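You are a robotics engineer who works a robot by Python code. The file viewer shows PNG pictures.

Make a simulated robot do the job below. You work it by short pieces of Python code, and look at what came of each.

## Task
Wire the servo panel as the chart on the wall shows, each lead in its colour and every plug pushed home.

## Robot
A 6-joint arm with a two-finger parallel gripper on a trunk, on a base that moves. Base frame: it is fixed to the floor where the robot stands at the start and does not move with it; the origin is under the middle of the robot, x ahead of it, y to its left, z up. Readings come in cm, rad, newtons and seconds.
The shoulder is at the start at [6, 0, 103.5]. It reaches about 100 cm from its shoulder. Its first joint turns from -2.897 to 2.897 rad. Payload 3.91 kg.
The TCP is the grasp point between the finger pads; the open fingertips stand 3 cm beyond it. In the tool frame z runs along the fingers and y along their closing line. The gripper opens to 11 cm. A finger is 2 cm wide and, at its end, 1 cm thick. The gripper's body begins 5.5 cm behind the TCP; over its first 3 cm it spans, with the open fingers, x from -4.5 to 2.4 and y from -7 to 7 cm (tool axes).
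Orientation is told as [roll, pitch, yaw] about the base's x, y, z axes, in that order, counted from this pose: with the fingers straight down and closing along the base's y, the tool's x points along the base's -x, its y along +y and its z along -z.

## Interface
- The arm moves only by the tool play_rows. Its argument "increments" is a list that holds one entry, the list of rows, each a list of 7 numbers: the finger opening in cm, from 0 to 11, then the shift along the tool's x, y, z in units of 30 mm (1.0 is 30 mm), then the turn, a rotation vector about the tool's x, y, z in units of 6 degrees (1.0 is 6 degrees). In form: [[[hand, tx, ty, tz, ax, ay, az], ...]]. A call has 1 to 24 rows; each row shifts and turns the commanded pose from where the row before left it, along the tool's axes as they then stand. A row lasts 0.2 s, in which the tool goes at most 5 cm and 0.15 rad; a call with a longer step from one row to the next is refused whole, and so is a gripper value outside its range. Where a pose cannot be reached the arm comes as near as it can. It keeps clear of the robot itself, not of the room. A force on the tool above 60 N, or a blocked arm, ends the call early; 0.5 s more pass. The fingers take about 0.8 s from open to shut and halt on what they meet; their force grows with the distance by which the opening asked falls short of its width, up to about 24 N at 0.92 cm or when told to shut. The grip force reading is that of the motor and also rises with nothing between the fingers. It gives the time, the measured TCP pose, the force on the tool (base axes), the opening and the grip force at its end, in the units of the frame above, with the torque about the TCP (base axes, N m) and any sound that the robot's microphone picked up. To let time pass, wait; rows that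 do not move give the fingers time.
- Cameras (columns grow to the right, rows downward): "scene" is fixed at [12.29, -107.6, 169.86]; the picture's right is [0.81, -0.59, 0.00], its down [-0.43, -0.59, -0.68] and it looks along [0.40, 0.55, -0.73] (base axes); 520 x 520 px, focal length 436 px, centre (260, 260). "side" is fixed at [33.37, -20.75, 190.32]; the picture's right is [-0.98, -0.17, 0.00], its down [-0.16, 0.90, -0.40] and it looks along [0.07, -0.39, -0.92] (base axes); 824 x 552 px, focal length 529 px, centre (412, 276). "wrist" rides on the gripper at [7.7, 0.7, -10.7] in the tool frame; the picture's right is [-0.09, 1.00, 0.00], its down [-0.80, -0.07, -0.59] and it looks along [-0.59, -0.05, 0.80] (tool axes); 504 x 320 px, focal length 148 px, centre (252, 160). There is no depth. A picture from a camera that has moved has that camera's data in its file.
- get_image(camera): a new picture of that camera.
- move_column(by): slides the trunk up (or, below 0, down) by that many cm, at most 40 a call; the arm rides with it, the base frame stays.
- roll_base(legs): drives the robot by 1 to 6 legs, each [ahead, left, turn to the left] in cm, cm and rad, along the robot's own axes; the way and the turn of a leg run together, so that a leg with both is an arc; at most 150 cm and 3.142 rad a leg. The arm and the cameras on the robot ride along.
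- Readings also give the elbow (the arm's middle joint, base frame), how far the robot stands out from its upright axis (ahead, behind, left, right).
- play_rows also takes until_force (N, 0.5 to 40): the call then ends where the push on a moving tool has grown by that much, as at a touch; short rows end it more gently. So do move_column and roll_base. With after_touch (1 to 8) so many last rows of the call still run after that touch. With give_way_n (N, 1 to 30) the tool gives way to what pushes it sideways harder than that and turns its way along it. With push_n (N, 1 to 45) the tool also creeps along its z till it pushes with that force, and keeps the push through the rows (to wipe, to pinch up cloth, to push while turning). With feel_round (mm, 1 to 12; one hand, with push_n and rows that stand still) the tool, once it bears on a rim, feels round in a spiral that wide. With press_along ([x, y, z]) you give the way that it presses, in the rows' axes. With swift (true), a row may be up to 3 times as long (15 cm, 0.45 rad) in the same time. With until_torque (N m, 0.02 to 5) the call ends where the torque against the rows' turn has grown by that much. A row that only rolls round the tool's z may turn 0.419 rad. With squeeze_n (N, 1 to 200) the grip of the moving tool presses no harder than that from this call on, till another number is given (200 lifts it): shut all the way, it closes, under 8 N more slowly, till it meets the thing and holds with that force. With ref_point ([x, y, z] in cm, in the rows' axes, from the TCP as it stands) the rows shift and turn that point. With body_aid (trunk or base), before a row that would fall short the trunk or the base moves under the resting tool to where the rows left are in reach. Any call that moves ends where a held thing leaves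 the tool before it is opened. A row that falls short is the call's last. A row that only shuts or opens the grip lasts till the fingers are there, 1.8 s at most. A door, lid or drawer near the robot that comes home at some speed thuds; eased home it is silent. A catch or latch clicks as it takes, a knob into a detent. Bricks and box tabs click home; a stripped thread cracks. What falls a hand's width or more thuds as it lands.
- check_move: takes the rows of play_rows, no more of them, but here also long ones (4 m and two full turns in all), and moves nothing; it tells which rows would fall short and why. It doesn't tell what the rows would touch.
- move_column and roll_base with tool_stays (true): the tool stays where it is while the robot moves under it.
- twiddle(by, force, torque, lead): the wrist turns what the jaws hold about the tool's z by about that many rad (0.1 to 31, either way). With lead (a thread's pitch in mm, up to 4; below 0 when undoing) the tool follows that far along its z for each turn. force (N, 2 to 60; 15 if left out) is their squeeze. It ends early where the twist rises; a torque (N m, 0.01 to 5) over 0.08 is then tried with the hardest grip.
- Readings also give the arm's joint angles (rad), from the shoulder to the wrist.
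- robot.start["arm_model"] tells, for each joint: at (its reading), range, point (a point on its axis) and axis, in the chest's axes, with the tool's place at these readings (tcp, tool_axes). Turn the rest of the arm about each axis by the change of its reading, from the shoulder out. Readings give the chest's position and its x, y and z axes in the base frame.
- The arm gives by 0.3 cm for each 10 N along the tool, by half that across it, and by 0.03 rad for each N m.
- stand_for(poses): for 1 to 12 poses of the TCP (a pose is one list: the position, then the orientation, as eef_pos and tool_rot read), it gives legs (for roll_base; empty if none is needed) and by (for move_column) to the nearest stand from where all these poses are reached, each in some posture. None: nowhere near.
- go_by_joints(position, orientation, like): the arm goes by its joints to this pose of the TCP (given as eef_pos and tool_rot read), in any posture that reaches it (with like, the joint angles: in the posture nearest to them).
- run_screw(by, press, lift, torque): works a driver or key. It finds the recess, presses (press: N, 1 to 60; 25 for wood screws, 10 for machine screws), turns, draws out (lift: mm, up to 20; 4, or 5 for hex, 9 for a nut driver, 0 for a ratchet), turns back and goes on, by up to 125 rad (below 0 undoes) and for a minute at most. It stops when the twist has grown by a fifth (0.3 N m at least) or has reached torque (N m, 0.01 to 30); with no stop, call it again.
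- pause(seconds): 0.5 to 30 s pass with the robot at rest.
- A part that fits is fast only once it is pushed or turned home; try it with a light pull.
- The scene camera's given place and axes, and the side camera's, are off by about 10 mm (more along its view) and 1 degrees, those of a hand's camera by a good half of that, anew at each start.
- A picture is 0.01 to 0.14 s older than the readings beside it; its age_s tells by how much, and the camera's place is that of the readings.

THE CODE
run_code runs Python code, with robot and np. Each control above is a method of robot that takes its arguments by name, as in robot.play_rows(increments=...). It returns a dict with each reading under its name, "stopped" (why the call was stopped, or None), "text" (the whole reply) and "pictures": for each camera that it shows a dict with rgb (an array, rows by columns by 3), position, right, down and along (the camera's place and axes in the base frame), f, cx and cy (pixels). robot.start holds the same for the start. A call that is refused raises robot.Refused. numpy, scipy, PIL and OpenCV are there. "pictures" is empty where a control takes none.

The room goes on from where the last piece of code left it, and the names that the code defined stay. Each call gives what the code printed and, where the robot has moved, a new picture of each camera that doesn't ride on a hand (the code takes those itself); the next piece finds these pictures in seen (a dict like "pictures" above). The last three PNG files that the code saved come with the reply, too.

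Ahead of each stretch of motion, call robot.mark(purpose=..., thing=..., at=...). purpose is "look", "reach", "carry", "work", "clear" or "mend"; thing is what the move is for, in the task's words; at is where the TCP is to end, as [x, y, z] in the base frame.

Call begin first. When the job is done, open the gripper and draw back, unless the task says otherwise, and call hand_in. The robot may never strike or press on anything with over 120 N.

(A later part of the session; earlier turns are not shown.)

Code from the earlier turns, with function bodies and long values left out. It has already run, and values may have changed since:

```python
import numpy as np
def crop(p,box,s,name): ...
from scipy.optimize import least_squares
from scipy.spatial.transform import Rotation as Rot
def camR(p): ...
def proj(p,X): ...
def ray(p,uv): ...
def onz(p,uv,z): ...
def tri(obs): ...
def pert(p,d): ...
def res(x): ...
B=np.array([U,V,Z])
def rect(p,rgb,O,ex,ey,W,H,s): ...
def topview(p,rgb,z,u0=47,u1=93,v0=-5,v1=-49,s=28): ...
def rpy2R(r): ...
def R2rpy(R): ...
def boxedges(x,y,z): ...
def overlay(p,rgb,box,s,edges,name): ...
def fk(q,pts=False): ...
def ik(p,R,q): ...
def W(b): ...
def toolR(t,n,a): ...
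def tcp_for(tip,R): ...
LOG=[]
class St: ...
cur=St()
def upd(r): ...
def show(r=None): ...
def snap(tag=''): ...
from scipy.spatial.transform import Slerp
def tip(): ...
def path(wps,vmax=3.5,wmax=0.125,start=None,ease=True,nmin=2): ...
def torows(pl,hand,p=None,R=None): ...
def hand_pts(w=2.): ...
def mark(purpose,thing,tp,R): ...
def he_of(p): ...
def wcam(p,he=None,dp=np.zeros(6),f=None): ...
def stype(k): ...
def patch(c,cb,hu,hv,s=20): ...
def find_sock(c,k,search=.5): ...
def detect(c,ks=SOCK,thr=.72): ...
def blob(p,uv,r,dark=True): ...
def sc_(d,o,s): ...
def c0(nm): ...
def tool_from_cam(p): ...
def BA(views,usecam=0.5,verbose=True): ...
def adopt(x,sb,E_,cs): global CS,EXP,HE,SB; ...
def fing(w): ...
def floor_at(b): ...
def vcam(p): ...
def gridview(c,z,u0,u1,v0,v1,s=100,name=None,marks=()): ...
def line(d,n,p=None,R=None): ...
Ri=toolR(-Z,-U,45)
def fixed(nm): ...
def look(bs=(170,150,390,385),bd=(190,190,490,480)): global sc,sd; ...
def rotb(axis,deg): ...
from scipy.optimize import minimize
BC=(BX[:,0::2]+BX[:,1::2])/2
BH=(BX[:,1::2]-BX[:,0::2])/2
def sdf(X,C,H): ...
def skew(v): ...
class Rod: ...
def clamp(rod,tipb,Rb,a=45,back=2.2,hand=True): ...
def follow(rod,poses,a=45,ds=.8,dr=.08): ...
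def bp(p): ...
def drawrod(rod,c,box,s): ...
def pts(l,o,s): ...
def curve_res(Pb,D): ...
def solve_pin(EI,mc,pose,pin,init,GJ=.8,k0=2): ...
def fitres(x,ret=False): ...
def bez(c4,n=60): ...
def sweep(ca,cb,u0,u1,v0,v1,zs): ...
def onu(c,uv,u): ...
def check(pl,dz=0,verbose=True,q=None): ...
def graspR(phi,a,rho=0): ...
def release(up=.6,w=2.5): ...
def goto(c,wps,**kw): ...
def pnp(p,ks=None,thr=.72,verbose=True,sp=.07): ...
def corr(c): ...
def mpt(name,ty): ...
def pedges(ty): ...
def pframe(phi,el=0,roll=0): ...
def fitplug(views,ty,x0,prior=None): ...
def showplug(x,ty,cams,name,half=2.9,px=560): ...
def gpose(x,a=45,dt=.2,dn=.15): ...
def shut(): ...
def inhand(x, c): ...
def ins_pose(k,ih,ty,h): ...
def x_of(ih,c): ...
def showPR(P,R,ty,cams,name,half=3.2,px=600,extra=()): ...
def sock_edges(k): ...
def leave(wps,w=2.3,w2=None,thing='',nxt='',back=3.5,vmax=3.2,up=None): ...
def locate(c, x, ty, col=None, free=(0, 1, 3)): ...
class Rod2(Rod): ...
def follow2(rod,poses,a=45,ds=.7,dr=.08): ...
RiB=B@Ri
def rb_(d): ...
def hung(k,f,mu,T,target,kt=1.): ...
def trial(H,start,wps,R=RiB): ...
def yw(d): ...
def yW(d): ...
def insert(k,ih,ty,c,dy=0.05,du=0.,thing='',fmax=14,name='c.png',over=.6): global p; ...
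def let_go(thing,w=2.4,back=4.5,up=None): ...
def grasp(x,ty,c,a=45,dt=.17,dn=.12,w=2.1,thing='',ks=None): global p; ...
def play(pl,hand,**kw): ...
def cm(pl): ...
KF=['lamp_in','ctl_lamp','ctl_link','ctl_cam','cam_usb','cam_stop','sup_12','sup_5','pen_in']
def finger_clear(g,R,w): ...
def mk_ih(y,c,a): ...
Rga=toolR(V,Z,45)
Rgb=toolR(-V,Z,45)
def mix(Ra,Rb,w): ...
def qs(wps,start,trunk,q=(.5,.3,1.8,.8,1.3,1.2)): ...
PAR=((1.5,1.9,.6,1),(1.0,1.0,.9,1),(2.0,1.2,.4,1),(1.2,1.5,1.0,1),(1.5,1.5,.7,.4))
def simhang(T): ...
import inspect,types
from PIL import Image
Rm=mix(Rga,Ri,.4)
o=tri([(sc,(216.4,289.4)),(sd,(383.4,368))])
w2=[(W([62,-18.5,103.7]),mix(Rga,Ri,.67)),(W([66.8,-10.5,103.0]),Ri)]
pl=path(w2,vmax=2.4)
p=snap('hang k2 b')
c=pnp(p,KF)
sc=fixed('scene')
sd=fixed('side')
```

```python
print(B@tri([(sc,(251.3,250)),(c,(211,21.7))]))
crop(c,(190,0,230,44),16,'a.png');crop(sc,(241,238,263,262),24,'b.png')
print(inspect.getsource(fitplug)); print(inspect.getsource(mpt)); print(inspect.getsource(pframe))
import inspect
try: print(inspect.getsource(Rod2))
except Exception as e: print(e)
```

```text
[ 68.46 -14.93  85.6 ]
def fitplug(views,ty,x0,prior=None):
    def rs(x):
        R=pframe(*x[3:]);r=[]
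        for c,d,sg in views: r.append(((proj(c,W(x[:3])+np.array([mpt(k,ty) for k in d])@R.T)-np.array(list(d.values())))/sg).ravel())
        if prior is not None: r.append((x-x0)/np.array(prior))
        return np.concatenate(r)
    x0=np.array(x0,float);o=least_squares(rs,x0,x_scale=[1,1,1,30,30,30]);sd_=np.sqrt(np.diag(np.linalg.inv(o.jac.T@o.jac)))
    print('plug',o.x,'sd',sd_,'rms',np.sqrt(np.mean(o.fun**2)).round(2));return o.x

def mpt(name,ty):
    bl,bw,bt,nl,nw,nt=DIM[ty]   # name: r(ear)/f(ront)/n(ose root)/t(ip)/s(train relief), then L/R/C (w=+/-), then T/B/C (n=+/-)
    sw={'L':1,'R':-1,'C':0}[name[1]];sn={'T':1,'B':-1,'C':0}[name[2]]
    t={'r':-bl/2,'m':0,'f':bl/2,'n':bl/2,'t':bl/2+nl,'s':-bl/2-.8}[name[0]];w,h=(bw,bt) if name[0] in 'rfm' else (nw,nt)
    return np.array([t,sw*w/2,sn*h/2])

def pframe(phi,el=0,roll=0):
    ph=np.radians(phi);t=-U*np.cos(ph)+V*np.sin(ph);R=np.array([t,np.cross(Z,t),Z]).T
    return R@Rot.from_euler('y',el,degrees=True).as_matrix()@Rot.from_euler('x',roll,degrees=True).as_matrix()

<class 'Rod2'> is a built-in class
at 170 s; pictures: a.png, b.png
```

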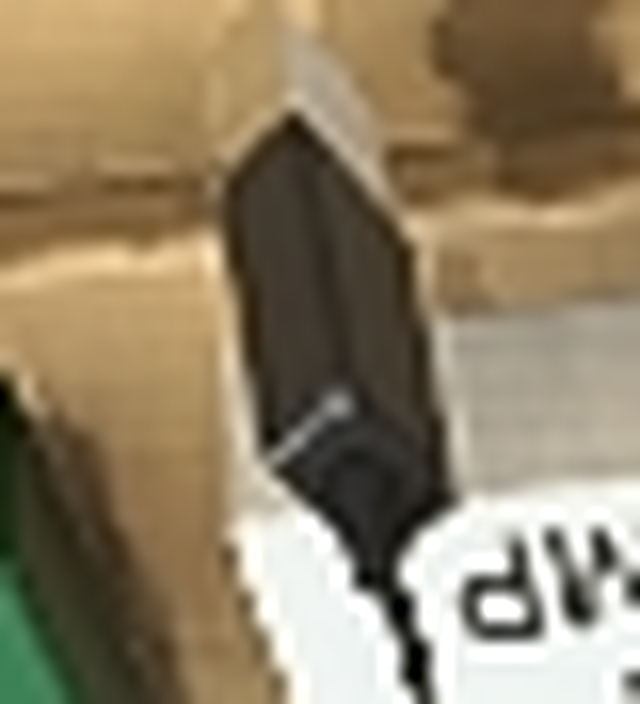

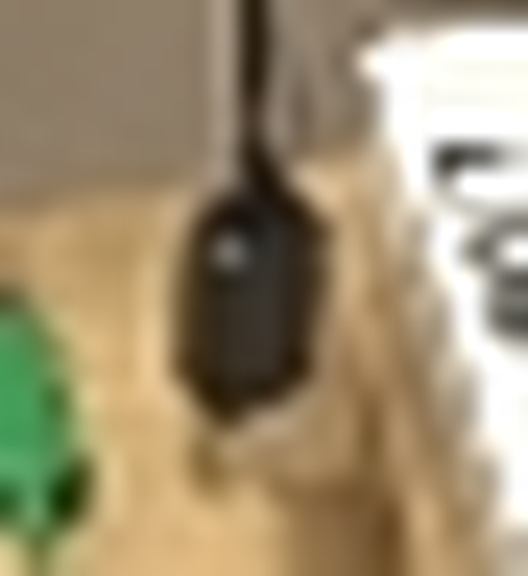

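```python
d=sc_({'rRB':(265,462),'rRT':(342,402),'rLT':(455,497),'fRB':(222,190),'fRT':(295,108),'fLT':(415,245)},(190,0),16)
d2={'mCC':(251.3,250.2)}
for dd in (d, {k.replace('L','x').replace('R','L').replace('x','R'):v for k,v in d.items()}):
    for ph in (0,45,-45):
        y=fitplug([(c,dd,.5),(sc,d2,.5)],'rj',[68.5,-14.9,85.6,ph,80,0],prior=[5,5,5,500,500,500]);print('   axes',(B@pframe(*y[3:])).T.round(2).tolist())
import copy
A_=np.array
RgaB=B@Rga
T=[(A_([55.2,-15.7,80.75]),RgaB),(A_([55.3,-16.3,83.8]),RgaB),(A_([55.6,-24,91]),B@Rm),(A_([55.6,-24,103]),B@Rm),(A_([62,-18.5,103.7]),B@mix(Rga,Ri,.67)),(A_([66.8,-10.5,103.0]),RiB)]
H=simhang(T)
```

```text
plug [  68.61  -14.93   84.61    6.86   71.   -178.62] sd [0.09 0.04 0.12 3.78 1.55 5.08] rms 5.58
   axes [[-0.32, 0.04, -0.95], [0.14, 0.99, -0.01], [0.94, -0.14, -0.33]]
plug [  68.61  -14.93   84.61 -173.07  109.02  361.29] sd [0.09 0.04 0.12 3.77 1.55 5.08] rms 5.58
   axes [[-0.32, 0.04, -0.95], [0.14, 0.99, -0.01], [0.94, -0.14, -0.33]]
plug [  68.61  -14.93   84.61    6.86   70.99 -178.62] sd [0.09 0.04 0.12 3.78 1.55 5.08] rms 5.58
   axes [[-0.32, 0.04, -0.95], [0.14, 0.99, -0.01], [0.94, -0.14, -0.33]]
plug [ 68.37 -15.02  85.36 -49.98  82.18 110.11] sd [0.09 0.04 0.12 9.1  1.1  9.54] rms 1.15
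   axes [[-0.09, -0.1, -0.99], [-0.86, -0.49, 0.13], [-0.5, 0.86, -0.05]]
plug [  68.36  -15.02   85.36  309.79   82.17 -249.64] sd [0.09 0.04 0.12 9.09 1.1  9.52] rms 1.16
   axes [[-0.09, -0.1, -0.99], [-0.86, -0.49, 0.13], [-0.5, 0.86, -0.05]]
plug [  68.36  -15.02   85.36  669.51   82.17 -609.35] sd [0.09 0.04 0.12 9.08 1.1  9.51] rms 1.23
   axes [[-0.09, -0.11, -0.99], [-0.86, -0.49, 0.13], [-0.5, 0.86, -0.05]]
  hang body [ 70.2 -13.   85.4] nose [ 70.6 -13.4  83. ] phi -136 el 76 wide [ 0.42  0.91 -0.08]
  hang body [ 69.3 -12.   84.8] nose [ 69.6 -12.3  82.4] phi -144 el 80 wide [ 0.52  0.85 -0.01]
  hang body [ 70.2 -13.7  85.7] nose [ 70.5 -14.2  83.3] phi -122 el 76 wide [ 0.49  0.86 -0.11]
  hang body [ 70.  -12.5  85.1] nose [ 70.3 -12.8  82.7] phi -137 el 79 wide [ 0.43  0.9  -0.06]
  hang body [ 70.1 -13.3  85.4] nose [ 70.5 -13.8  83. ] phi -131 el 75 wide [ 0.45  0.89 -0.1 ]
at 170 s; pictures: none, as the robot has not moved
```

```python
H=[hung(k,f,mu,T,(68.4,-15.0),kt) for k,f,mu,kt in PAR]
for r_ in H: print(r_.state())
st=(A_([66.8,-10.5,103.0]),RiB)
END=[(89.7,-11,86.9),(89.7,-11,84.6)]
VAR={'c':[(70.5,-10,102.6),(77,-10,101),(84,-10.5,96),(89,-11,90.5)],
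'd':[(70.5,-8,102.6,yw(-20)),(77,-8,100.8,yw(-20)),(84,-9.5,94.8,yw(-5)),(88.5,-11,88.8)],
'e':[(70.5,-8,102.6),(77,-8,100.8),(84,-9.5,94.8),(88.5,-11,88.8)],
'g':[(70.5,-9,102.6,yw(-20)),(77,-9.5,100.8,yw(-20)),(84,-10.5,94.8,yw(-5)),(88.5,-11,88.8)],
'h':[(70.5,-9,102.4,yw(-35)),(77,-9.5,100.5,yw(-35)),(84,-10.5,94.8,yw(-15)),(88.5,-11,88.8)]}
for n,w_ in VAR.items():
    print(n);trial(H,st,w_+END)
```

```text
body [ 68.5 -14.1  85.3] nose [ 68.7 -14.7  83. ] phi -107 el 76 wide [ 0.99 -0.11  0.1 ]
body [ 67.8 -13.1  84.8] nose [ 67.9 -13.5  82.4] phi -106 el 80 wide [ 0.93 -0.34  0.1 ]
body [ 68.9 -14.   85.6] nose [ 69.1 -14.4  83.2] phi -109 el 79 wide [1.   0.02 0.06]
body [ 68.1 -13.6  85. ] nose [ 68.1 -14.   82.6] phi -99 el 80 wide [ 0.95 -0.3   0.08]
body [ 68.6 -13.7  85.3] nose [ 68.8 -14.2  82.9] phi -109 el 78 wide [1.   0.01 0.07]
c
    body [ 77.1 -17.3  83. ] nose [ 75.8 -19.1  82.1] phi -53 el 23 wide [ 0.56  0.02 -0.83]
    body [ 71.5 -12.4  84.3] nose [ 69.1 -12.2  84.5] phi 4 el -5 wide [-0.11 -0.68 -0.73]
    body [ 85.  -12.7  81.5] nose [ 85.  -10.3  81.6] phi 90 el -2 wide [-0.56  0.04 -0.83]
    body [ 72.6 -13.2  84.3] nose [ 70.1 -13.3  84.5] phi -3 el -4 wide [-0.05 -0.42 -0.91]
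    body [ 80.1 -13.   84.4] nose [ 77.8 -12.1  84.7] phi 20 el -8 wide [-0.24 -0.28 -0.93]
d
    body [ 77.6 -16.7  82.8] nose [ 77.  -18.3  81. ] phi -71 el 48 wide [ 0.97 -0.05 -0.24]
    body [87.8 -5.9 67.9] nose [87.9 -5.9 65.5] phi -126 el 88 wide [ 0.97 -0.24  0.02]
    body [ 72.3 -12.2  84.3] nose [ 69.9 -12.   84.5] phi 4 el -5 wide [-0.11 -0.47 -0.87]
    body [ 70.4 -11.3  84.2] nose [ 67.9 -11.2  84.2] phi 3 el 1 wide [-0.02 -0.66 -0.75]
    body [ 71.  -11.6  84.3] nose [ 68.5 -11.5  84.3] phi 0 el -1 wide [-0.02 -0.58 -0.82]
e
    body [ 79.4 -11.4  84.4] nose [ 77.2 -10.6  85. ] phi 20 el -13 wide [-0.28 -0.15 -0.95]
    body [ 71.  -10.6  84.3] nose [ 68.6 -10.3  84.3] phi 6 el -1 wide [-0.09 -0.65 -0.76]
    body [91.6 -5.7 68.6] nose [91.8 -5.6 66.1] phi 153 el 85 wide [0.94 0.32 0.08]
    body [ 71.  -11.3  84.3] nose [ 68.5 -11.2  84.3] phi 3 el -1 wide [-0.05 -0.65 -0.76]
    body [ 91.8 -11.6  84. ] nose [ 92.  -11.6  81.6] phi -166 el 87 wide [1.   0.02 0.05]
g
    body [ 71.1 -13.1  84.3] nose [ 68.7 -13.4  84.4] phi -6 el -2 wide [ 0.03 -0.58 -0.81]
    body [ 70.4 -11.6  84.2] nose [ 67.9 -11.6  84.1] phi 2 el 2 wide [-0.01 -0.74 -0.67]
    body [ 72.1 -13.1  84.3] nose [ 69.6 -13.   84.5] phi 1 el -5 wide [-0.09 -0.52 -0.85]
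    body [ 70.3 -12.4  84.2] nose [ 67.9 -12.5  84.2] phi -0 el 1 wide [ 0.02 -0.66 -0.75]
    body [ 70.9 -12.9  84.3] nose [ 68.5 -13.   84.3] phi -3 el -2 wide [ 0.01 -0.6  -0.8 ]
h
    body [ 70.6 -13.2  84.3] nose [ 68.2 -13.4  84.3] phi -6 el -1 wide [ 0.06 -0.66 -0.75]
    body [88.7 -7.1 68.4] nose [89.  -7.3 66. ] phi -152 el 80 wide [ 0.98 -0.11  0.15]
    body [ 72.4 -13.5  84.3] nose [ 69.9 -13.4  84.6] phi 1 el -5 wide [-0.09 -0.53 -0.84]
    body [ 69.5 -12.2  82.4] nose [ 67.3 -12.1  81.3] phi 4 el 26 wide [ 0.06 -0.95 -0.29]
    body [ 70.4 -12.8  84.2] nose [ 68.  -12.9  84.2] phi -2 el 1 wide [ 0.04 -0.71 -0.71]
at 170 s; pictures: none, as the robot has not moved
```

```python
for i,q_ in enumerate(LOG):
    tp=B@(q_['tcp']+3*q_['R'][:,2]); print(i,q_['tag'],tp.round(1),'z-axis',(B@q_['R'][:,2]).round(2))
```

```text
0 start [ 50.5   9.9 110.1] z-axis [-0.  0. -1.]
1 stand [ 66.4 -13.6 110. ] z-axis [-0. -0. -1.]
2 above [ 67.9 -39.9 107. ] z-axis [-0.   -0.7  -0.71]
3 pre [ 68.2 -39.8  86.2] z-axis [-0.   -0.7  -0.71]
4 k5b near [ 68.4 -42.1  82.4] z-axis [-0.   -0.71 -0.71]
5 k5b down [ 68.3 -42.5  80.8] z-axis [-0.   -0.71 -0.71]
6 k5b grip [ 68.3 -42.4  80.8] z-axis [ 0.   -0.71 -0.71]
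7 carry1 [ 73.1 -32.8  96.8] z-axis [ 0.71 -0.   -0.71]
8 carry2 [ 85.2 -33.4 101. ] z-axis [ 0.7  -0.12 -0.7 ]
9 carry2b [ 85.2 -33.4 101. ] z-axis [ 0.7  -0.12 -0.7 ]
10 carry3 [ 72.5 -24.4 105.8] z-axis [ 0.71 -0.06 -0.7 ]
11 pre-ins1 [ 89.7 -33.5  86.7] z-axis [ 0.71 -0.01 -0.71]
12 ins1 [ 89.9 -33.4  85.2] z-axis [ 0.71  0.   -0.71]
13 ins1b [ 89.9 -33.4  84.6] z-axis [ 0.71 -0.   -0.7 ]
14 pre2 [ 76.9 -22.3  89.2] z-axis [-0.21  0.01 -0.98]
15 g2 [ 76.9 -22.4  83.8] z-axis [-0.21  0.01 -0.98]
16 g2b [ 70.6 -27.3  84.2] z-axis [-0.37  0.57 -0.73]
17 g2c [ 70.2 -27.2  85.5] z-axis [-0.36  0.12 -0.93]
18 g2d [ 70.3 -27.3  84.1] z-axis [-0.44  0.12 -0.89]
19 g2e [ 70.3 -27.5  84. ] z-axis [-0.45  0.12 -0.89]
20 pre-ins2 [ 89.6 -20.1  86.9] z-axis [ 0.77 -0.   -0.64]
21 ins s3_in [ 89.8 -20.2  84.5] z-axis [ 0.77  0.   -0.63]
22 k4b [ 65.5 -43.2  82.5] z-axis [ 0.04 -0.71 -0.71]
23 grip [ 65.3 -43.5  80.8] z-axis [ 0.04 -0.71 -0.71]
24 hang [ 67.6 -34.4 102.6] z-axis [ 0.71 -0.   -0.71]
25 pre s4_in [ 89.6 -38.4  87.3] z-axis [ 0.71  0.01 -0.7 ]
26 ins s4_in [ 89.9 -38.7  84.6] z-axis [ 0.71  0.   -0.7 ]
27 k4a [ 72.5 -31.   86.1] z-axis [-0.59  0.05 -0.81]
28 grip [ 72.5 -31.1  84.1] z-axis [-0.58  0.07 -0.81]
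29 pre s3_out [ 89.9 -24.3  86.7] z-axis [ 0.81 -0.   -0.59]
30 ins s3_out [ 89.9 -24.4  84.6] z-axis [ 0.82  0.   -0.58]
31 k3b [ 59.9 -41.7  82.7] z-axis [ 0.01 -0.71 -0.71]
32 grip [ 59.7 -42.1  80.8] z-axis [ 0.01 -0.71 -0.71]
33 hang [ 59.8 -34.2  92.1] z-axis [ 0.48 -0.06 -0.87]
34 hang [ 68.  -27.2 102.5] z-axis [ 0.68  0.18 -0.71]
35 pre s2_in [ 89.9 -29.3  87.3] z-axis [ 0.71  0.01 -0.71]
36 ins s2_in [ 89.8 -29.5  84.7] z-axis [ 0.72 -0.   -0.7 ]
37 k3a [ 69.4 -25.1  87. ] z-axis [-0.33  0.06 -0.94]
38 k3a2 [ 69.1 -24.1  84.8] z-axis [-0.41 -0.36 -0.84]
39 k3a3 [ 69.5 -24.9  83.5] z-axis [-0.4  -0.37 -0.84]
40 k3a4 [ 69.5 -24.9  83.5] z-axis [-0.4  -0.37 -0.84]
41 pre s1_out [ 89.6 -15.3  86.7] z-axis [ 0.76  0.   -0.64]
42 ins s1_out [ 89.6 -15.   84.5] z-axis [ 0.77 -0.   -0.64]
43 hov k2a [ 55.2 -15.7  82.4] z-axis [ 0.01  0.71 -0.7 ]
44 grip [ 55.5 -15.8  80.8] z-axis [-0.01  0.7  -0.71]
45 hang k2 [ 55.5 -23.9 103. ] z-axis [ 0.15  0.32 -0.93]
46 hang k2 b [ 66.9 -10.5 103.1] z-axis [ 0.71  0.   -0.7 ]
at 170 s; pictures: none, as the robot has not moved
```

```python
ims=[]
for i in (24,34,46):
    ims.append(np.array(Image.fromarray(LOG[i]['rgb'][0:190,170:340]).resize((170*4,190*4),Image.LANCZOS)))
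Image.fromarray(np.concatenate(ims,1)).save('a.png')
ims=[np.array(Image.fromarray(LOG[i]['rgb']).resize((1008,640),Image.LANCZOS)) for i in (27,37)]
Image.fromarray(np.concatenate(ims,0)).save('b.png')
```

```text
at 170 s; pictures: b.png
```

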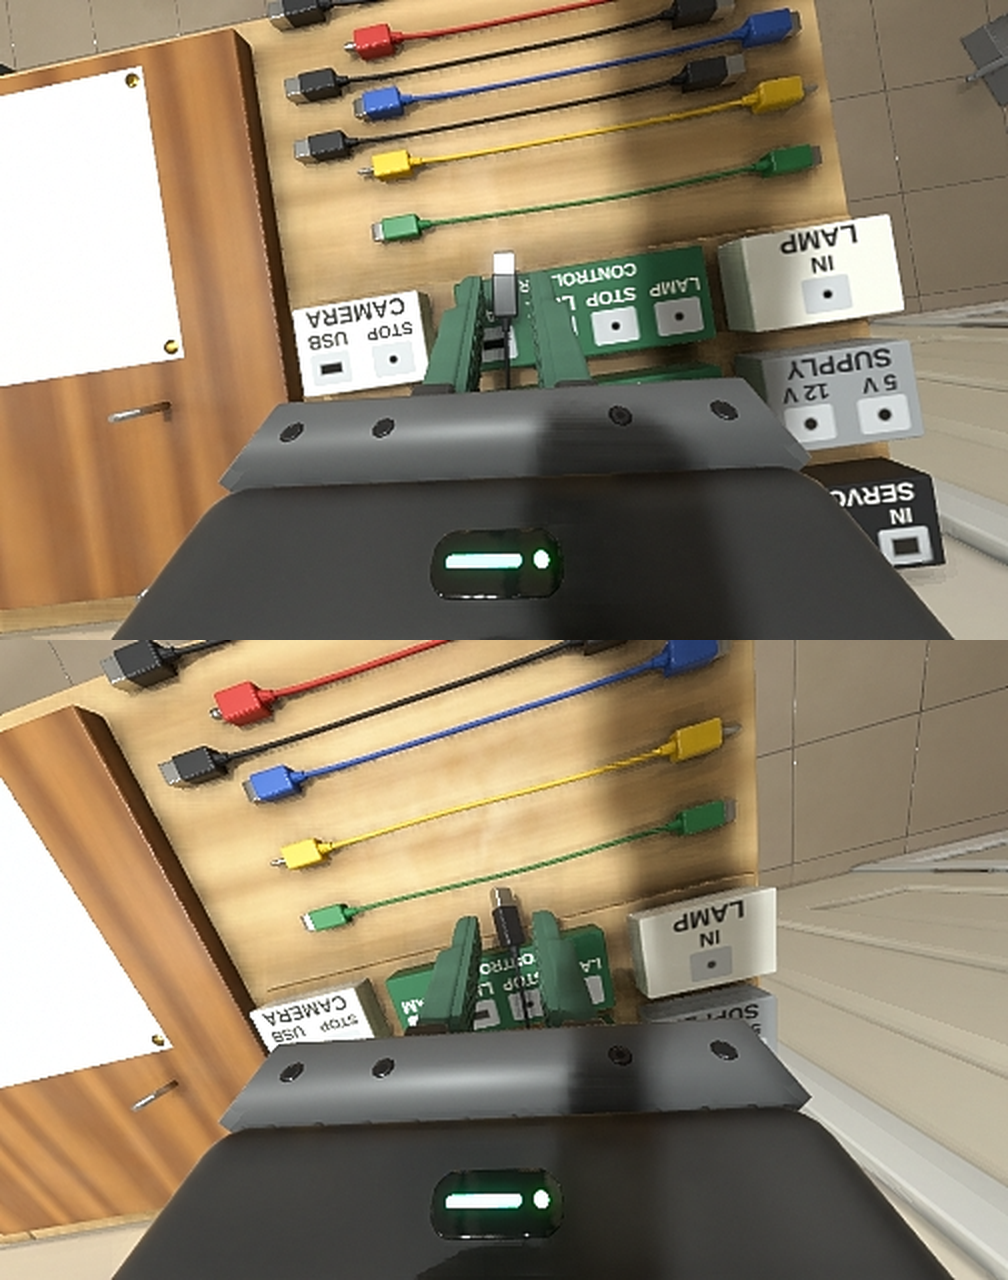

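```python
ims=[]
for i in (24,34,46):
    ims.append(np.array(Image.fromarray(LOG[i]['rgb'][0:190,190:340]).resize((150*3,190*3),Image.LANCZOS)))
Image.fromarray(np.concatenate(ims,1)).save('d.png')
ims=[np.array(Image.fromarray(LOG[i]['rgb'][0:60,x0:x0+60]).resize((480,480),Image.LANCZOS)) for i,x0 in ((24,255),(34,255),(46,185))]
Image.fromarray(np.concatenate(ims,1)).save('e.png')
```

```text
at 170 s; pictures: d.png, e.png
```

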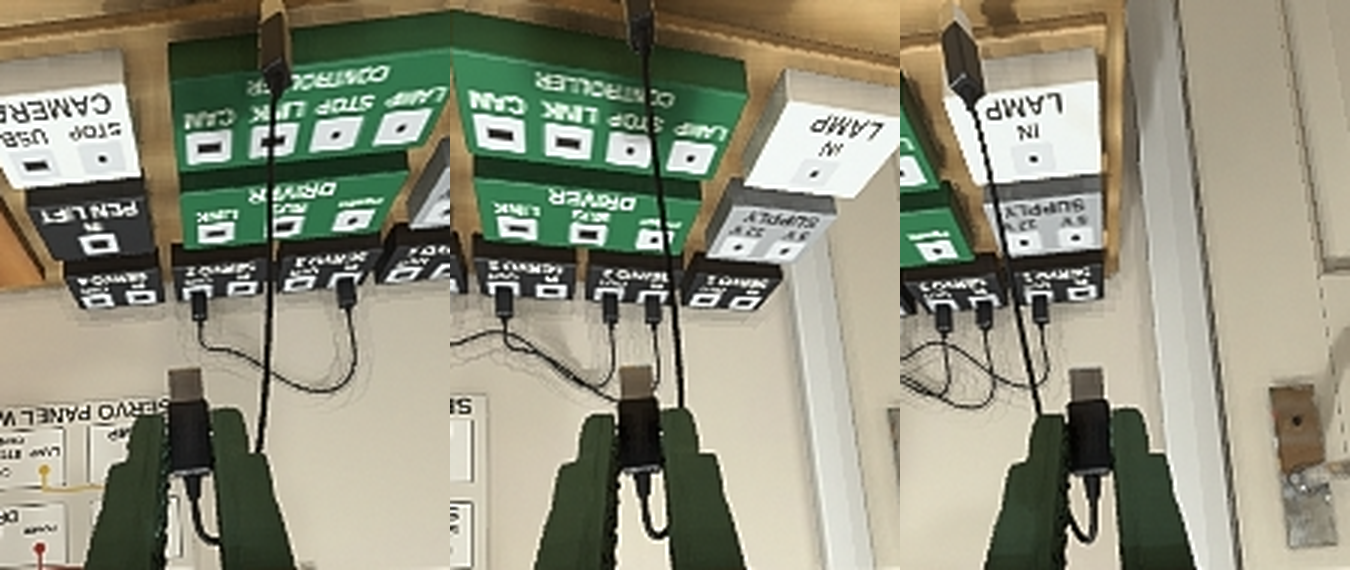

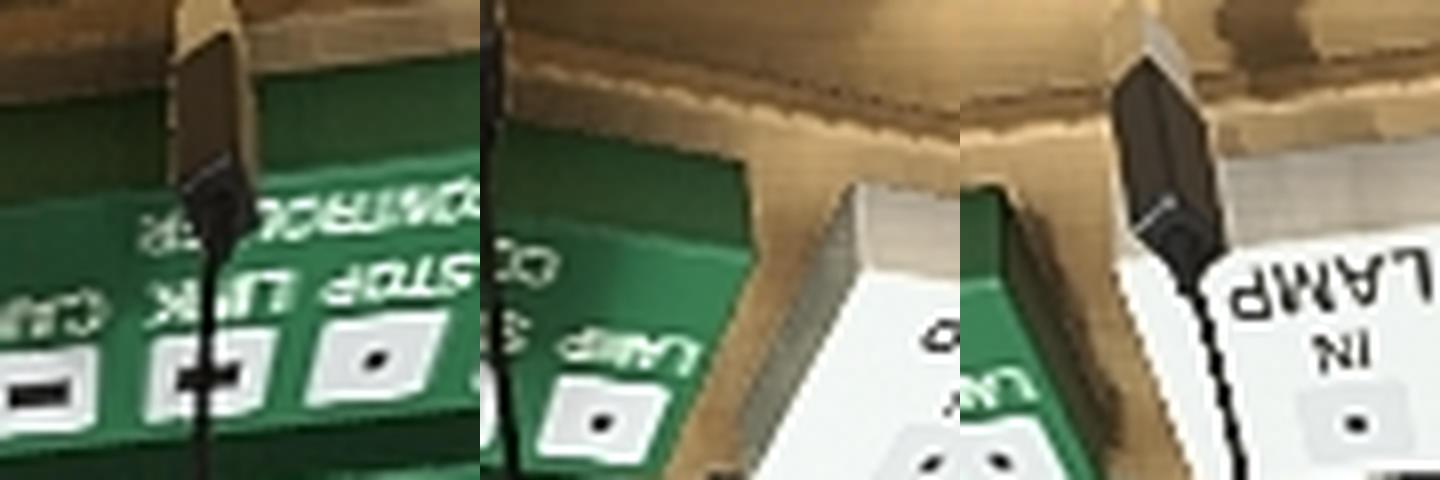

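```python
c24=pnp(LOG[24],KF);c34=pnp(LOG[34],KF)
crop(c24,(266,0,296,40),20,'a.png');crop(c34,(238,0,268,30),20,'b.png')
```

```text
pnp {'lamp_in': 0.05, 'ctl_lamp': 0.11, 'ctl_link': 0.1, 'ctl_cam': 0.05, 'cam_usb': 0.05, 'cam_stop': 0.06, 'sup_12': 0.03, 'sup_5': 0.02, 'pen_in': 0.09} corr [-0.    0.12  0.03] tip [ 67.54 -34.25 102.59]
pnp {'lamp_in': 0.05, 'ctl_lamp': 0.13, 'ctl_link': 0.08, 'ctl_cam': 0.03, 'cam_usb': 0.07, 'cam_stop': 0.0, 'sup_12': 0.07, 'sup_5': 0.07, 'pen_in': 0.07} corr [-0.02 -0.04  0.07] tip [ 67.97 -27.19 102.63]
at 170 s; pictures: a.png, b.png
```

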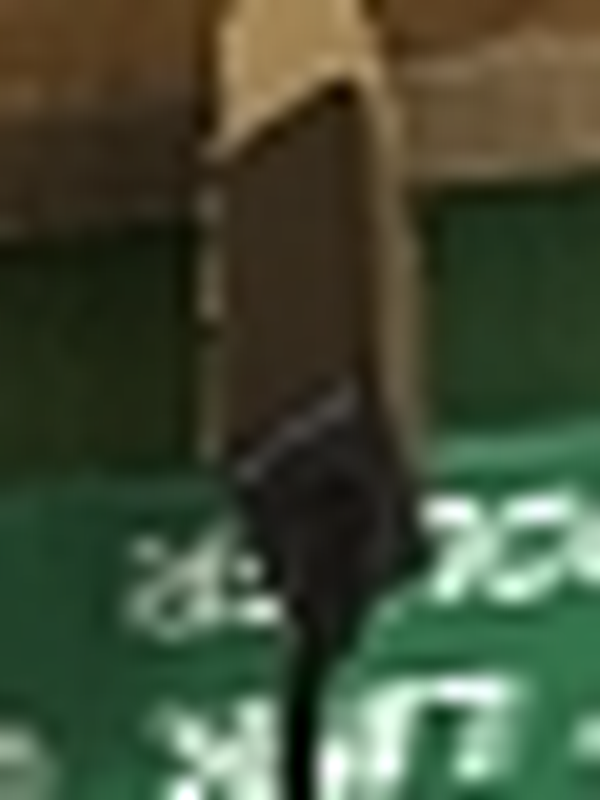

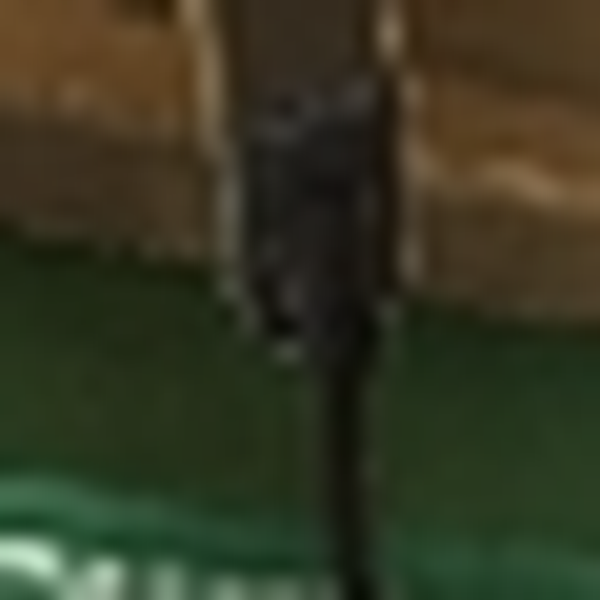

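```python
def fit_h(c,pts,org,s,x0):
    # pts: rear-left, rear-near, rear-right, front-left, front-near
    out=[]
    for names in (['rLB','rLT','rRT','fLB','fLT'],['rRB','rRT','rLT','fRB','fRT'],['rRT','rLT','rLB','fRT','fLT'],['rLT','rRT','rRB','fLT','fRT']):
        d=sc_(dict(zip(names,pts)),org,s)
        import io,contextlib
        best=None
        for ph in(0,60,120,180,240,300):
            with contextlib.redirect_stdout(io.StringIO()):
                y=fitplug([(c,d,.5)],'rj',list(x0)+[ph,80,0],prior=[5,5,.5,500,15,500])
            R=pframe(*y[3:]);e=np.sqrt(np.mean((proj(c,W(y[:3])+np.array([mpt(k,'rj') for k in d])@R.T)-np.array(list(d.values())))**2))
            if best is None or e<best[0]: best=(e,y,(B@R).T.round(2).tolist())
        print(round(best[0],2),best[1][:3],best[2])
fit_h(c24,[(228,475),(362,385),(432,555),(215,160),(350,72)],(266,0),20,(69,-30,85))
print()
fit_h(c,[(265,462),(342,402),(455,497),(222,190),(295,108)],(190,0),16,(68.4,-15,85.4))
```

```text
0.28 [ 69.95 -29.22  84.38] [[0.0, 0.06, -1.0], [-0.86, -0.51, -0.03], [-0.51, 0.86, 0.05]]
0.26 [ 69.96 -29.2   84.42] [[-0.96, -0.18, 0.22], [0.15, 0.35, 0.93], [-0.24, 0.92, -0.31]]
1.15 [ 70.3  -29.25  83.84] [[-0.97, -0.18, 0.18], [-0.2, 0.97, -0.14], [-0.15, -0.17, -0.97]]
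1.17 [ 70.18 -29.29  83.93] [[-0.03, 0.07, -1.0], [0.36, -0.93, -0.07], [-0.93, -0.36, 0.0]]

0.36 [ 68.88 -15.18  84.62] [[-0.12, -0.09, -0.99], [-0.85, -0.51, 0.15], [-0.52, 0.85, -0.01]]
0.3 [ 68.85 -15.14  84.73] [[-0.97, 0.2, 0.12], [0.23, 0.73, 0.64], [0.04, 0.65, -0.76]]
1.1 [ 69.02 -15.33  84.36] [[-0.97, 0.22, 0.03], [0.12, 0.65, -0.75], [-0.19, -0.72, -0.66]]
1.09 [ 68.97 -15.34  84.37] [[-0.19, -0.03, -0.98], [0.49, -0.87, -0.07], [-0.85, -0.5, 0.18]]
at 170 s; pictures: none, as the robot has not moved
```

```python
import os,time,multiprocessing as mp
print(os.cpu_count())
RgbB=B@Rgb
def obs(rod):
    R=rod.Rs[-1];t=R[:,2];c_=rod.P[-1]+t*(rod.boot+1.25);w=R[:,1];az=(np.degrees(np.arctan2(w[1],w[0]))+90)%180-90
    return np.r_[c_,az]
def runA(par):
    k,f,kt,ft,mu,mc=par
    rod=Rod2(k=k,f=f,mu=mu,kt=kt,ft=ft,mc=mc);rod.step(*clamp(rod,*T[0],back=1.45+rod.boot));follow2(rod,T[:4]);o1=obs(rod);follow2(rod,T[3:]);return rod,o1,obs(rod)
t0=time.time()
for par in [(1.5,1.9,1,1,.6,.4),(1.5,1.9,.1,1,.6,.4),(1.5,1.9,.1,.1,.6,.4),(.5,1.9,1,1,.6,.4),(.3,1.5,1,1,.6,.4),(.5,2.5,1,.3,.6,.4)]:
    rod,o1,o2=runA(par);print(par,o1.round(1),o2.round(1),round(time.time()-t0))
print('real  [57.5 -24.4 83.5] [68.4 -15.0 85.4 30]')
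```

```text
2
(1.5, 1.9, 1, 1, 0.6, 0.4) [ 57.3 -30.6  83.1   4.8] [ 70.2 -13.   85.4  65.3] 3
(1.5, 1.9, 0.1, 1, 0.6, 0.4) [ 57.3 -30.6  83.1   4.8] [ 70.2 -12.9  85.4  65.3] 7
(1.5, 1.9, 0.1, 0.1, 0.6, 0.4) [ 58.3 -30.   83.1 -36.7] [ 70.3 -12.7  85.4 -20.9] 10
(0.5, 1.9, 1, 1, 0.6, 0.4) [ 57.  -30.5  82.9   8. ] [ 69.2 -12.6  84.6  69.3] 13
(0.3, 1.5, 1, 1, 0.6, 0.4) [ 56.7 -30.5  82.8   8.9] [ 68.6 -12.2  84.4  70.2] 15
(0.5, 2.5, 1, 0.3, 0.6, 0.4) [ 57.6 -29.7  83.  -14.4] [ 69.8 -11.5  84.8  37.3] 16
real  [57.5 -24.4 83.5] [68.4 -15.0 85.4 30]
at 170 s; pictures: none, as the robot has not moved
```

```python
class Rod3(Rod2):
    def __init__(s,damp=.01,**kw):
        Rod2.__init__(s,**kw);s.damp=damp;s.d0=np.zeros_like(s.th);s.J0=np.tile(np.eye(3),(s.N+1,1,1));s.Xo=None;s.Vo=None
        s.m=np.zeros(2*s.N+len(s.pp)+2);s.m[:s.N]=s.mc/s.N;s.m[-2]=1
    def eg(s,x):
        th=x.reshape(-1,3);P,Rs,Jr,X=s.fk(th);N=s.N
        w=np.einsum('nij,nj->ni',s.J0,th-s.th)
        G=np.zeros_like(X);E=.5*(s.K*th*th).sum()+.5*s.visc*(w**2).sum()
        d=w+s.d0;tq=np.clip(s.ks*d,-s.f,s.f);E+=(tq*d-.5*tq*tq/s.ks).sum();s._d=tq/s.ks
        E+=s.m@(X[:,2]-85);G[:,2]=s.m
        if s.Xo is not None:
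            dx=X-s.Xpred;ci=1/(981*s.dt**2);E+=.5*ci*(s.m[:,None]*dx*dx).sum();G+=ci*s.m[:,None]*dx
        kc=25.;d,n=sdf(X[:-2],s.C,s.H);pen=np.maximum(.15-d,0);E+=.5*kc*(pen**2).sum();G[:-2]-=kc*pen[:,None]*n;s._N=kc*pen;s._n=n
        if s.hand is not None:
            hp,hR,hC,hH=s.hand;d,n=sdf((X[:2*N]-hp)@hR,hC,hH);pen=np.maximum(.15-d,0);E+=.5*kc*(pen**2).sum();G[:2*N]-=kc*pen[:,None]*(n@hR.T)
        if s.Xp is not None:
            dx=X[:-2]-s.Xp;dx-=(dx*s.nn).sum(1)[:,None]*s.nn;m=np.sqrt((dx**2).sum(1))+1e-9;F=np.minimum(s.kf*m,s.mu*s.Nn);E+=(F*m-.5*F*F/s.kf).sum();G[:-2]+=(F/m)[:,None]*dx;s._el=(F/s.kf/m)[:,None]*dx
        F=s.Sel@G;M=s.Sel@np.cross(X,G);T=M-np.cross(P,F)
        g=np.einsum('nij,ni->nj',Rs@Jr,T)+s.K*th+np.einsum('nij,ni->nj',s.J0,s.visc*w+tq)
        return E,g.ravel()
    def step(s,p0,R0,dt=.05,it=160):
        s.p0=p0;s.R0=R0;s.dt=dt;s.visc=s.damp/dt;s.C=np.r_[BC,s.extra[:,:3]];s.H=np.r_[BH,s.extra[:,3:]];s._el=0
        if s.Xo is not None: s.Xpred=s.Xo+s.Vo*dt
        for rep in range(2):
            o=minimize(s.eg,(s.th if rep==0 else th).ravel(),jac=True,method='L-BFGS-B',options=dict(maxiter=it//2,maxcor=25,ftol=1e-8));s.eg(o.x);th=o.x.reshape(-1,3)
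            if s.Xp is None: break
            s.Nn=.5*s._N+.5*s.Nn;s.nn=s._n.copy()
        s.th=th;s.d0=s._d.copy()
        s.P,s.Rs,s.J0,s.X=s.fk(s.th);s.Xp=s.X[:-2]-s._el;s.Nn=s._N.copy();s.nn=s._n.copy()
        s.Vo=np.zeros_like(s.X) if s.Xo is None else (s.X-s.Xo)/dt;s.Xo=s.X.copy()
def drive(rod,start,wps,vmax=2.5,a=45,rest=6,sub=4):
    # start,wps in bench coords
    pl=path([(W(q_[0]),B.T@q_[1]) for q_ in wps],vmax=vmax,start=(W(start[0]),B.T@start[1]))
    ps=[start]+[(B@(t+3*R[:,2]),B@R) for t,R in pl]
    for (p0,R0_),(p1,R1) in zip(ps[:-1],ps[1:]):
        sl=Slerp([0,1],Rot.from_matrix([R0_,R1]))
        for i in range(1,sub+1): rod.step(*clamp(rod,p0+(p1-p0)*i/sub,sl(i/sub).as_matrix(),a,back=1.45+rod.boot),dt=.2/sub)
    for i in range(rest): rod.step(rod.p0,rod.R0)
    return ps[-1]
def mk3(par,T0):
    k,f,kt,ft,mu,mc,damp=par;rod=Rod3(k=k,f=f,mu=mu,kt=kt,ft=ft,mc=mc,damp=damp);rod.step(*clamp(rod,*T0,back=1.45+rod.boot));return rod
def runA(par):
    rod=mk3(par,T[0]);s_=drive(rod,T[0],T[1:3],3.0);s_=drive(rod,s_,T[3:4],1.6,rest=10);o1=obs(rod);drive(rod,s_,T[4:],2.4);return rod,o1,obs(rod)
t0=time.time()
for par in [(1.5,1.9,1,1,.6,.4,.02),(.5,1.5,1,1,.6,.4,.02),(1.5,.7,1,1,.6,.4,.02),(.5,.7,1,1,.6,.4,.02),(1.5,.3,1,1,.6,.4,.02)]:
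    rod,o1,o2=runA(par);print(par,o1.round(1),o2.round(1),round(time.time()-t0))
print('real  [57.5 -24.4 83.5] [68.4 -15.0 85.4 30]')
```

```text
(1.5, 1.9, 1, 1, 0.6, 0.4, 0.02) [ 57.5 -30.   83.3  15.3] [ 70.4 -13.5  85.7  72.3] 4
(0.5, 1.5, 1, 1, 0.6, 0.4, 0.02) [ 57.  -27.7  82.6   6.1] [ 69.1 -11.1  84.5  62.5] 9
(1.5, 0.7, 1, 1, 0.6, 0.4, 0.02) [ 57.2 -29.3  82.9   2.8] [ 69.8 -11.4  85.   50.5] 14
(0.5, 0.7, 1, 1, 0.6, 0.4, 0.02) [ 56.8 -29.2  82.6  -0.3] [ 68.5 -10.8  84.3  44.1] 19
(1.5, 0.3, 1, 1, 0.6, 0.4, 0.02) [ 57.6 -29.2  82.8  -0.4] [ 69.3 -11.3  85.   42.5] 23
real  [57.5 -24.4 83.5] [68.4 -15.0 85.4 30]
at 170 s; pictures: none, as the robot has not moved
```

```python
def polyd(uv,poly):
    poly=np.array(poly,float);a=poly[:-1];b=poly[1:];d=b-a
    t=np.clip(((uv[:,None]-a)*d).sum(-1)/(d*d).sum(-1),0,1);return np.linalg.norm(uv[:,None]-(a+t[...,None]*d),axis=-1).min(1)
cs=np.array([(292,205),(292,182),(305,169),(330,177),(353,215),(366,270),(369,350),(369,480),(370,575)])/6+(190,150)
cw=np.array([(762,480),(762,530),(752,541),(738,520),(708,415),(690,320),(668,215),(643,105)])/3
cd=np.array([(385,445),(355,410),(349,380),(366,369),(400,385),(415,405),(470,470)])/6+(220,300)
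start46=(B@(c['tcp']+3*c['R'][:,2]),B@c['R'])
def fitstate(rod):
    rod.p0,rod.R0=clamp(rod,*start46,back=1.45+rod.boot);th0=rod.th.copy()
    def rs(x):
        th=x.reshape(-1,3);P,Rs,Jr,X=rod.fk(th);Pw=P@B;R=Rs[-1];cc=P[-1]+R[:,2]*(rod.boot+1.25)
        return np.r_[polyd(proj(sc,Pw),cs)/1.,polyd(proj(c,Pw),cw)/1.5,polyd(proj(sd,Pw[:4]),cd)/1.,(cc-[68.4,-15.0,85.3])/.25,(R[:,2]-[-.09,-.1,-.99])/.06,np.cross(R[:,1],[.86,.5,-.13])/.05,(th-th0)[:,:2].ravel()/.6,np.diff(th[3:,:2],axis=0).ravel()/.15,(th-th0)[:,2]/.15]
    o=least_squares(rs,th0.ravel());rod.th=o.x.reshape(-1,3);rod.d0[:]=0;rod.Xo=None;rod.Xp=None;rod.P,rod.Rs,rod.J0,rod.X=rod.fk(rod.th);return np.sqrt(np.mean(o.fun**2))
PAR3=[(1.5,1.9,1,1,.6,.4,.02),(1.,2.5,1,.5,.6,.4,.04),(2.5,1.9,.6,.6,.8,.4,.02),(2.,3,1,1,.5,.4,.04)]
H3=[]
for par in PAR3:
    rod,o1,o2=runA(par);e=fitstate(rod);o3=obs(rod);print(np.degrees(rod.th).round(0).T);
    for i in range(12): rod.step(rod.p0,rod.R0)
    print(par,o2.round(1),'fit',round(e,2),o3.round(1),'relaxed',obs(rod).round(1));H3.append(rod)
```

```text
[[ 42.  29.   1.   2.   1.   1.   1.   0.  -1.]
 [128.   4.  24.   3.   3.   1.   0.   1.   2.]
 [  5.   5.   2.   1.   1.   1.   1.   0.   1.]]
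(1.5, 1.9, 1, 1, 0.6, 0.4, 0.02) [ 70.4 -13.5  85.7  72.3] fit 0.75 [ 68.5 -14.9  85.6  30.2] relaxed [ 68.9 -12.5  85.3  31.3]
[[ 41.  29.  -1.   3.   1.   1.   1.   0.  -1.]
 [129.   5.  24.   3.   3.   1.   0.   1.   2.]
 [  5.   2.   2.   2.   2.   1.   1.   1.   1.]]
(1.0, 2.5, 1, 0.5, 0.6, 0.4, 0.04) [ 70.6 -12.   85.1  77.1] fit 0.75 [ 68.5 -14.9  85.6  30.3] relaxed [ 68.8 -12.5  85.3  29.5]
[[ 59.  24.   9.   4.   2.   1.   1.   0.  -0.]
 [109.  26.   8.   1.   2.   1.   0.   1.   2.]
 [ -1.  10.  -0.  -1.  -2.  -2.  -2.  -2.  -2.]]
(2.5, 1.9, 0.6, 0.6, 0.8, 0.4, 0.02) [ 71.9 -12.1  86.4  60.8] fit 0.7 [ 68.5 -14.8  85.7  29.9] relaxed [ 69.4 -13.2  85.5  30.3]
[[ 48.  29.   3.   3.   1.   1.   1.   0.  -1.]
 [126.   3.  23.   3.   3.   1.  -0.   1.   2.]
 [  8.   4.   1.   0.   0.   0.   0.   0.   0.]]
(2.0, 3, 1, 1, 0.5, 0.4, 0.04) [ 72.6 -11.4  85.9  67.5] fit 0.75 [ 68.5 -14.9  85.6  30.2] relaxed [ 69.3 -12.9  85.4  31. ]
at 170 s; pictures: none, as the robot has not moved
```

```python
def trial3(H,start,wps,vmax=2.3,R=None):
    R=RiB if R is None else R;out=[]
    for r_ in H:
        rod=copy.deepcopy(r_);drive(rod,start,[(A_(w[:3],float),w[3] if len(w)>3 else R) for w in wps],vmax);w_=rod.Rs[-1][:,1]
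        print('   ',rod.state(),'roll %.0f'%np.degrees(np.arcsin(w_[2]*np.sign(w_[1]))));out.append(rod)
    return out
t0=time.time()
END=[(89.7,-11,86.9),(89.7,-11,84.6)]
for n in 'cegh':
    print(n,round(time.time()-t0));trial3(H3,start46,VAR[n]+END)
```

```text
c 0
    body [ 72.9 -12.   84.2] nose [ 70.5 -11.6  84.3] phi 7 el -2 wide [-0.03  0.04 -1.  ] roll -87
    body [ 72.8 -12.   84.2] nose [ 70.3 -11.7  84.3] phi 8 el -2 wide [-0.03  0.02 -1.  ] roll -88
    body [ 72.7 -12.7  84.3] nose [ 70.3 -12.1  84.4] phi 12 el -2 wide [-0.09 -0.21 -0.97] roll 77
    body [ 72.9 -12.4  84.2] nose [ 70.5 -12.1  84.3] phi 8 el -2 wide [-0.04  0.01 -1.  ] roll -88
e 8
    body [ 73.  -10.4  84.3] nose [ 70.6 -10.   84.4] phi 10 el -3 wide [ 0.    0.29 -0.96] roll -73
    body [ 72.1 -10.5  84.3] nose [ 69.7 -10.5  84.4] phi 1 el -2 wide [-0.01  0.74 -0.67] roll -42
    body [ 72.7 -11.4  84.2] nose [ 70.3 -10.8  84.4] phi 15 el -3 wide [-0.08 -0.06 -1.  ] roll 84
    body [ 73.  -10.8  84.2] nose [ 70.6 -10.4  84.3] phi 11 el -2 wide [-0.    0.17 -0.98] roll -80
g 15
    body [ 72.2 -11.6  84.2] nose [ 69.8 -11.2  84.3] phi 8 el -2 wide [-0.01  0.12 -0.99] roll -83
    body [ 72.2 -11.6  84.2] nose [ 69.8 -11.3  84.3] phi 8 el -1 wide [-0.01  0.08 -1.  ] roll -85
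    body [ 72.5 -12.3  84.3] nose [ 70.2 -11.7  84.4] phi 14 el -3 wide [-0.1  -0.21 -0.97] roll 77
    body [ 72.8 -12.2  84.2] nose [ 70.4 -11.8  84.3] phi 9 el -2 wide [-0.04  0.   -1.  ] roll -88
h 22
    body [ 72.5 -12.3  84.2] nose [ 70.1 -11.9  84.3] phi 9 el -2 wide [-0.04 -0.01 -1.  ] roll 87
    body [ 72.2 -12.2  84.2] nose [ 69.8 -11.8  84.2] phi 7 el -1 wide [-0.01  0.02 -1.  ] roll -89
    body [ 71.8 -12.6  84.3] nose [ 69.4 -12.1  84.3] phi 13 el -0 wide [-0.09 -0.39 -0.92] roll 66
    body [ 72.6 -12.9  84.2] nose [ 70.2 -12.5  84.3] phi 8 el -3 wide [-0.05 -0.03 -1.  ] roll 86
at 170 s; pictures: none, as the robot has not moved
```

```python
VAR.update({'i':[(69.5,-10.5,102.8,yw(25)),(77,-11,101,yw(25)),(84,-11,96,yw(15)),(89,-11,90.5)],
'j':[(68.5,-11,102.8,yw(45)),(77,-12,101,yw(45)),(84,-11.5,96,yw(25)),(89,-11,90.5)],
'k':[(68,-13.5,102.8,yw(35)),(72,-14.5,102.4,yw(45)),(77,-14.5,101,yw(35)),(84,-12.5,96,yw(15)),(89,-11,90.5)],
'l':[(70.5,-12,102.6),(77,-14,101),(84,-13,96),(89,-11,90.5)]})
t0=time.time()
for n in 'ijkl':
    print(n,round(time.time()-t0));trial3(H3,start46,VAR[n]+END)
    qs([(W(w[:3]),B.T@(w[3] if len(w)>3 else RiB)) for w in VAR[n]+END[:1]],(tip(),cur.R),88.1,q=cur.q)
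```

```text
i 0
    body [ 73.4 -11.4  84.3] nose [ 70.9 -11.3  84.4] phi 3 el -2 wide [-0.01  0.44 -0.9 ] roll -64
    body [ 72.8 -11.9  84.2] nose [ 70.4 -11.9  84.2] phi -2 el -2 wide [-0.04  0.94 -0.34] roll -20
    body [ 73.2 -12.   84.2] nose [ 70.8 -11.5  84.4] phi 12 el -3 wide [-0.06  0.01 -1.  ] roll -87
    body [ 73.4 -11.8  84.3] nose [ 70.9 -11.5  84.4] phi 6 el -3 wide [-0.02  0.28 -0.96] roll -74
trunk 88.1 J2min 0.02 J4max 1.83 J6 0.27 0.63 dq 0.39 end [ 0.13  0.68  1.51 -0.82  0.27  1.  ]
j 9
    body [ 72.1 -10.9  84.3] nose [ 69.7 -10.8  84.4] phi 2 el -3 wide [-0.02  0.64 -0.77] roll -50
    body [ 72.1 -11.2  84.1] nose [ 69.6 -11.3  84.2] phi -2 el -2 wide [-0.04  0.98 -0.21] roll -12
    body [ 73.3 -11.3  84.3] nose [ 70.9 -10.9  84.4] phi 11 el -3 wide [-0.01  0.24 -0.97] roll -76
    body [ 72.1 -11.   84.3] nose [ 69.7 -10.8  84.5] phi 4 el -4 wide [-0.01  0.59 -0.81] roll -54
trunk 88.1 J2min 0.01 J4max 1.83 J6 0.27 0.92 dq 0.41 end [ 0.13  0.68  1.51 -0.82  0.27  1.  ]
k 18
    body [ 73.  -13.3  84.2] nose [ 70.5 -13.1  84.3] phi 4 el -2 wide [-0.04  0.03 -1.  ] roll -87
    body [ 72.9 -13.8  84.2] nose [ 70.5 -14.1  84.3] phi -7 el -2 wide [-0.13  0.91 -0.4 ] roll -24
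    body [ 73.3 -13.4  84.2] nose [ 70.8 -13.1  84.4] phi 7 el -4 wide [-0.06  0.01 -1.  ] roll -86
    body [ 73.4 -13.3  84.2] nose [ 70.9 -13.2  84.3] phi 2 el -3 wide [-0.04  0.12 -0.99] roll -83
trunk 88.1 J2min 0.00 J4max 1.83 J6 0.27 0.93 dq 0.40 end [ 0.13  0.68  1.51 -0.82  0.27  1.  ]
l 27
    body [ 72.7 -13.2  84.2] nose [ 70.3 -13.1  84.3] phi 2 el -2 wide [-0.03  0.1  -0.99] roll -84
    body [ 72.7 -13.3  84.2] nose [ 70.2 -13.3  84.3] phi 1 el -2 wide [-0.03  0.12 -0.99] roll -83
    body [ 73.  -13.7  84.2] nose [ 70.6 -13.4  84.4] phi 6 el -4 wide [-0.07 -0.05 -1.  ] roll 85
    body [ 72.9 -13.5  84.2] nose [ 70.4 -13.3  84.3] phi 5 el -2 wide [-0.04  0.01 -1.  ] roll -88
trunk 88.1 J2min 0.05 J4max 1.81 J6 0.27 0.64 dq 0.10 end [ 0.13  0.68  1.51 -0.82  0.27  1.  ]
at 170 s; pictures: none, as the robot has not moved
```

```python
VAR.update({'m':[(69.5,-10,102.8,yw(-45)),(73,-10.5,102.4,yw(-70)),(78,-11,100.5,yw(-70)),(84,-11,96,yw(-35)),(88.8,-11,90,yw(-5))],
'n':[(69.5,-10,102.8,yw(-55)),(73,-11.5,102.4,yw(-90)),(78,-12,100.5,yw(-90)),(84,-11.5,96,yw(-50)),(88.8,-11,90,yw(-8))],
'o':[(69.5,-10,102.8,yw(-35)),(73,-10,102.4,yw(-55)),(78,-10.5,100.5,yw(-55)),(84,-11,96,yw(-30)),(88.8,-11,90,yw(-5))]})
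t0=time.time()
for n in 'omn':
    print(n,round(time.time()-t0));trial3(H3,start46,VAR[n]+END)
    w_=[(W(w[:3]),B.T@(w[3] if len(w)>3 else RiB)) for w in VAR[n]+END[:1]];qs(w_,(tip(),cur.R),88.1,q=cur.q);check(path(w_))
```

```text
o 0
    body [ 72.  -13.2  84.3] nose [ 69.5 -12.8  84.4] phi 9 el -3 wide [-0.08 -0.18 -0.98] roll 79
    body [ 71.8 -13.2  84.2] nose [ 69.4 -12.9  84.3] phi 8 el -3 wide [-0.06 -0.01 -1.  ] roll 87
    body [ 71.8 -13.8  84.3] nose [ 69.4 -13.4  84.2] phi 10 el 1 wide [-0.07 -0.46 -0.88] roll 62
    body [ 72.1 -13.7  84.3] nose [ 69.7 -13.4  84.4] phi 7 el -4 wide [-0.08 -0.15 -0.99] roll 80
trunk 88.1 J2min 0.04 J4max 1.83 J6 0.27 1.38 dq 0.16 end [ 0.13  0.68  1.51 -0.82  0.27  1.  ]
{'n': 19.0, 'wall': 5.6, 'switch': 14.9, 'floor': 6.5, 'lim': 0.63, 'j6': (0.27, 1.38), 'dq': 0.16, 'err': 0.01} qend [ 0.13  0.69  1.51 -0.82  0.27  1.01]
m 8
    body [ 71.5 -13.4  84.3] nose [ 69.1 -13.   84.3] phi 9 el -2 wide [-0.07 -0.27 -0.96] roll 74
    body [ 71.5 -13.6  84.2] nose [ 69.1 -13.3  84.3] phi 7 el -3 wide [-0.04  0.01 -1.  ] roll -87
    body [ 71.7 -14.   84.3] nose [ 69.3 -13.6  84.2] phi 11 el 2 wide [-0.08 -0.57 -0.81] roll 54
    body [ 72.  -14.2  84.3] nose [ 69.6 -13.8  84.4] phi 7 el -3 wide [-0.09 -0.26 -0.96] roll 74
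trunk 88.1 J2min 0.04 J4max 1.84 J6 0.27 1.58 dq 0.16 end [ 0.13  0.68  1.51 -0.82  0.27  1.  ]
{'n': 23.0, 'wall': 5.6, 'switch': 14.9, 'floor': 6.5, 'lim': 0.42, 'j6': (0.27, 1.58), 'dq': 0.16, 'err': 0.01} qend [ 0.13  0.69  1.51 -0.82  0.27  1.01]
n 15
    body [ 71.4 -14.   84.3] nose [ 69.  -13.6  84.3] phi 9 el 0 wide [-0.07 -0.5  -0.86] roll 59
    body [ 70.9 -14.3  84.2] nose [ 68.5 -14.   84.2] phi 6 el -1 wide [-0.03 -0.02 -1.  ] roll 88
    body [ 71.2 -14.1  83.9] nose [ 68.9 -13.7  83. ] phi 11 el 22 wide [-0.18 -0.98 -0.04] roll 3
    body [ 71.5 -14.5  84.3] nose [ 69.1 -14.2  84.3] phi 7 el -0 wide [-0.06 -0.46 -0.89] roll 62
trunk 88.1 J2min 0.04 J4max 1.83 J6 0.27 1.84 dq 0.16 end [ 0.13  0.68  1.51 -0.82  0.27  1.  ]
{'n': 29.0, 'wall': 5.6, 'switch': 15.2, 'floor': 6.5, 'lim': 0.17, 'j6': (0.27, 1.84), 'dq': 0.16, 'err': 0.0} qend [ 0.13  0.69  1.51 -0.82  0.27  1.01]
at 170 s; pictures: none, as the robot has not moved
```

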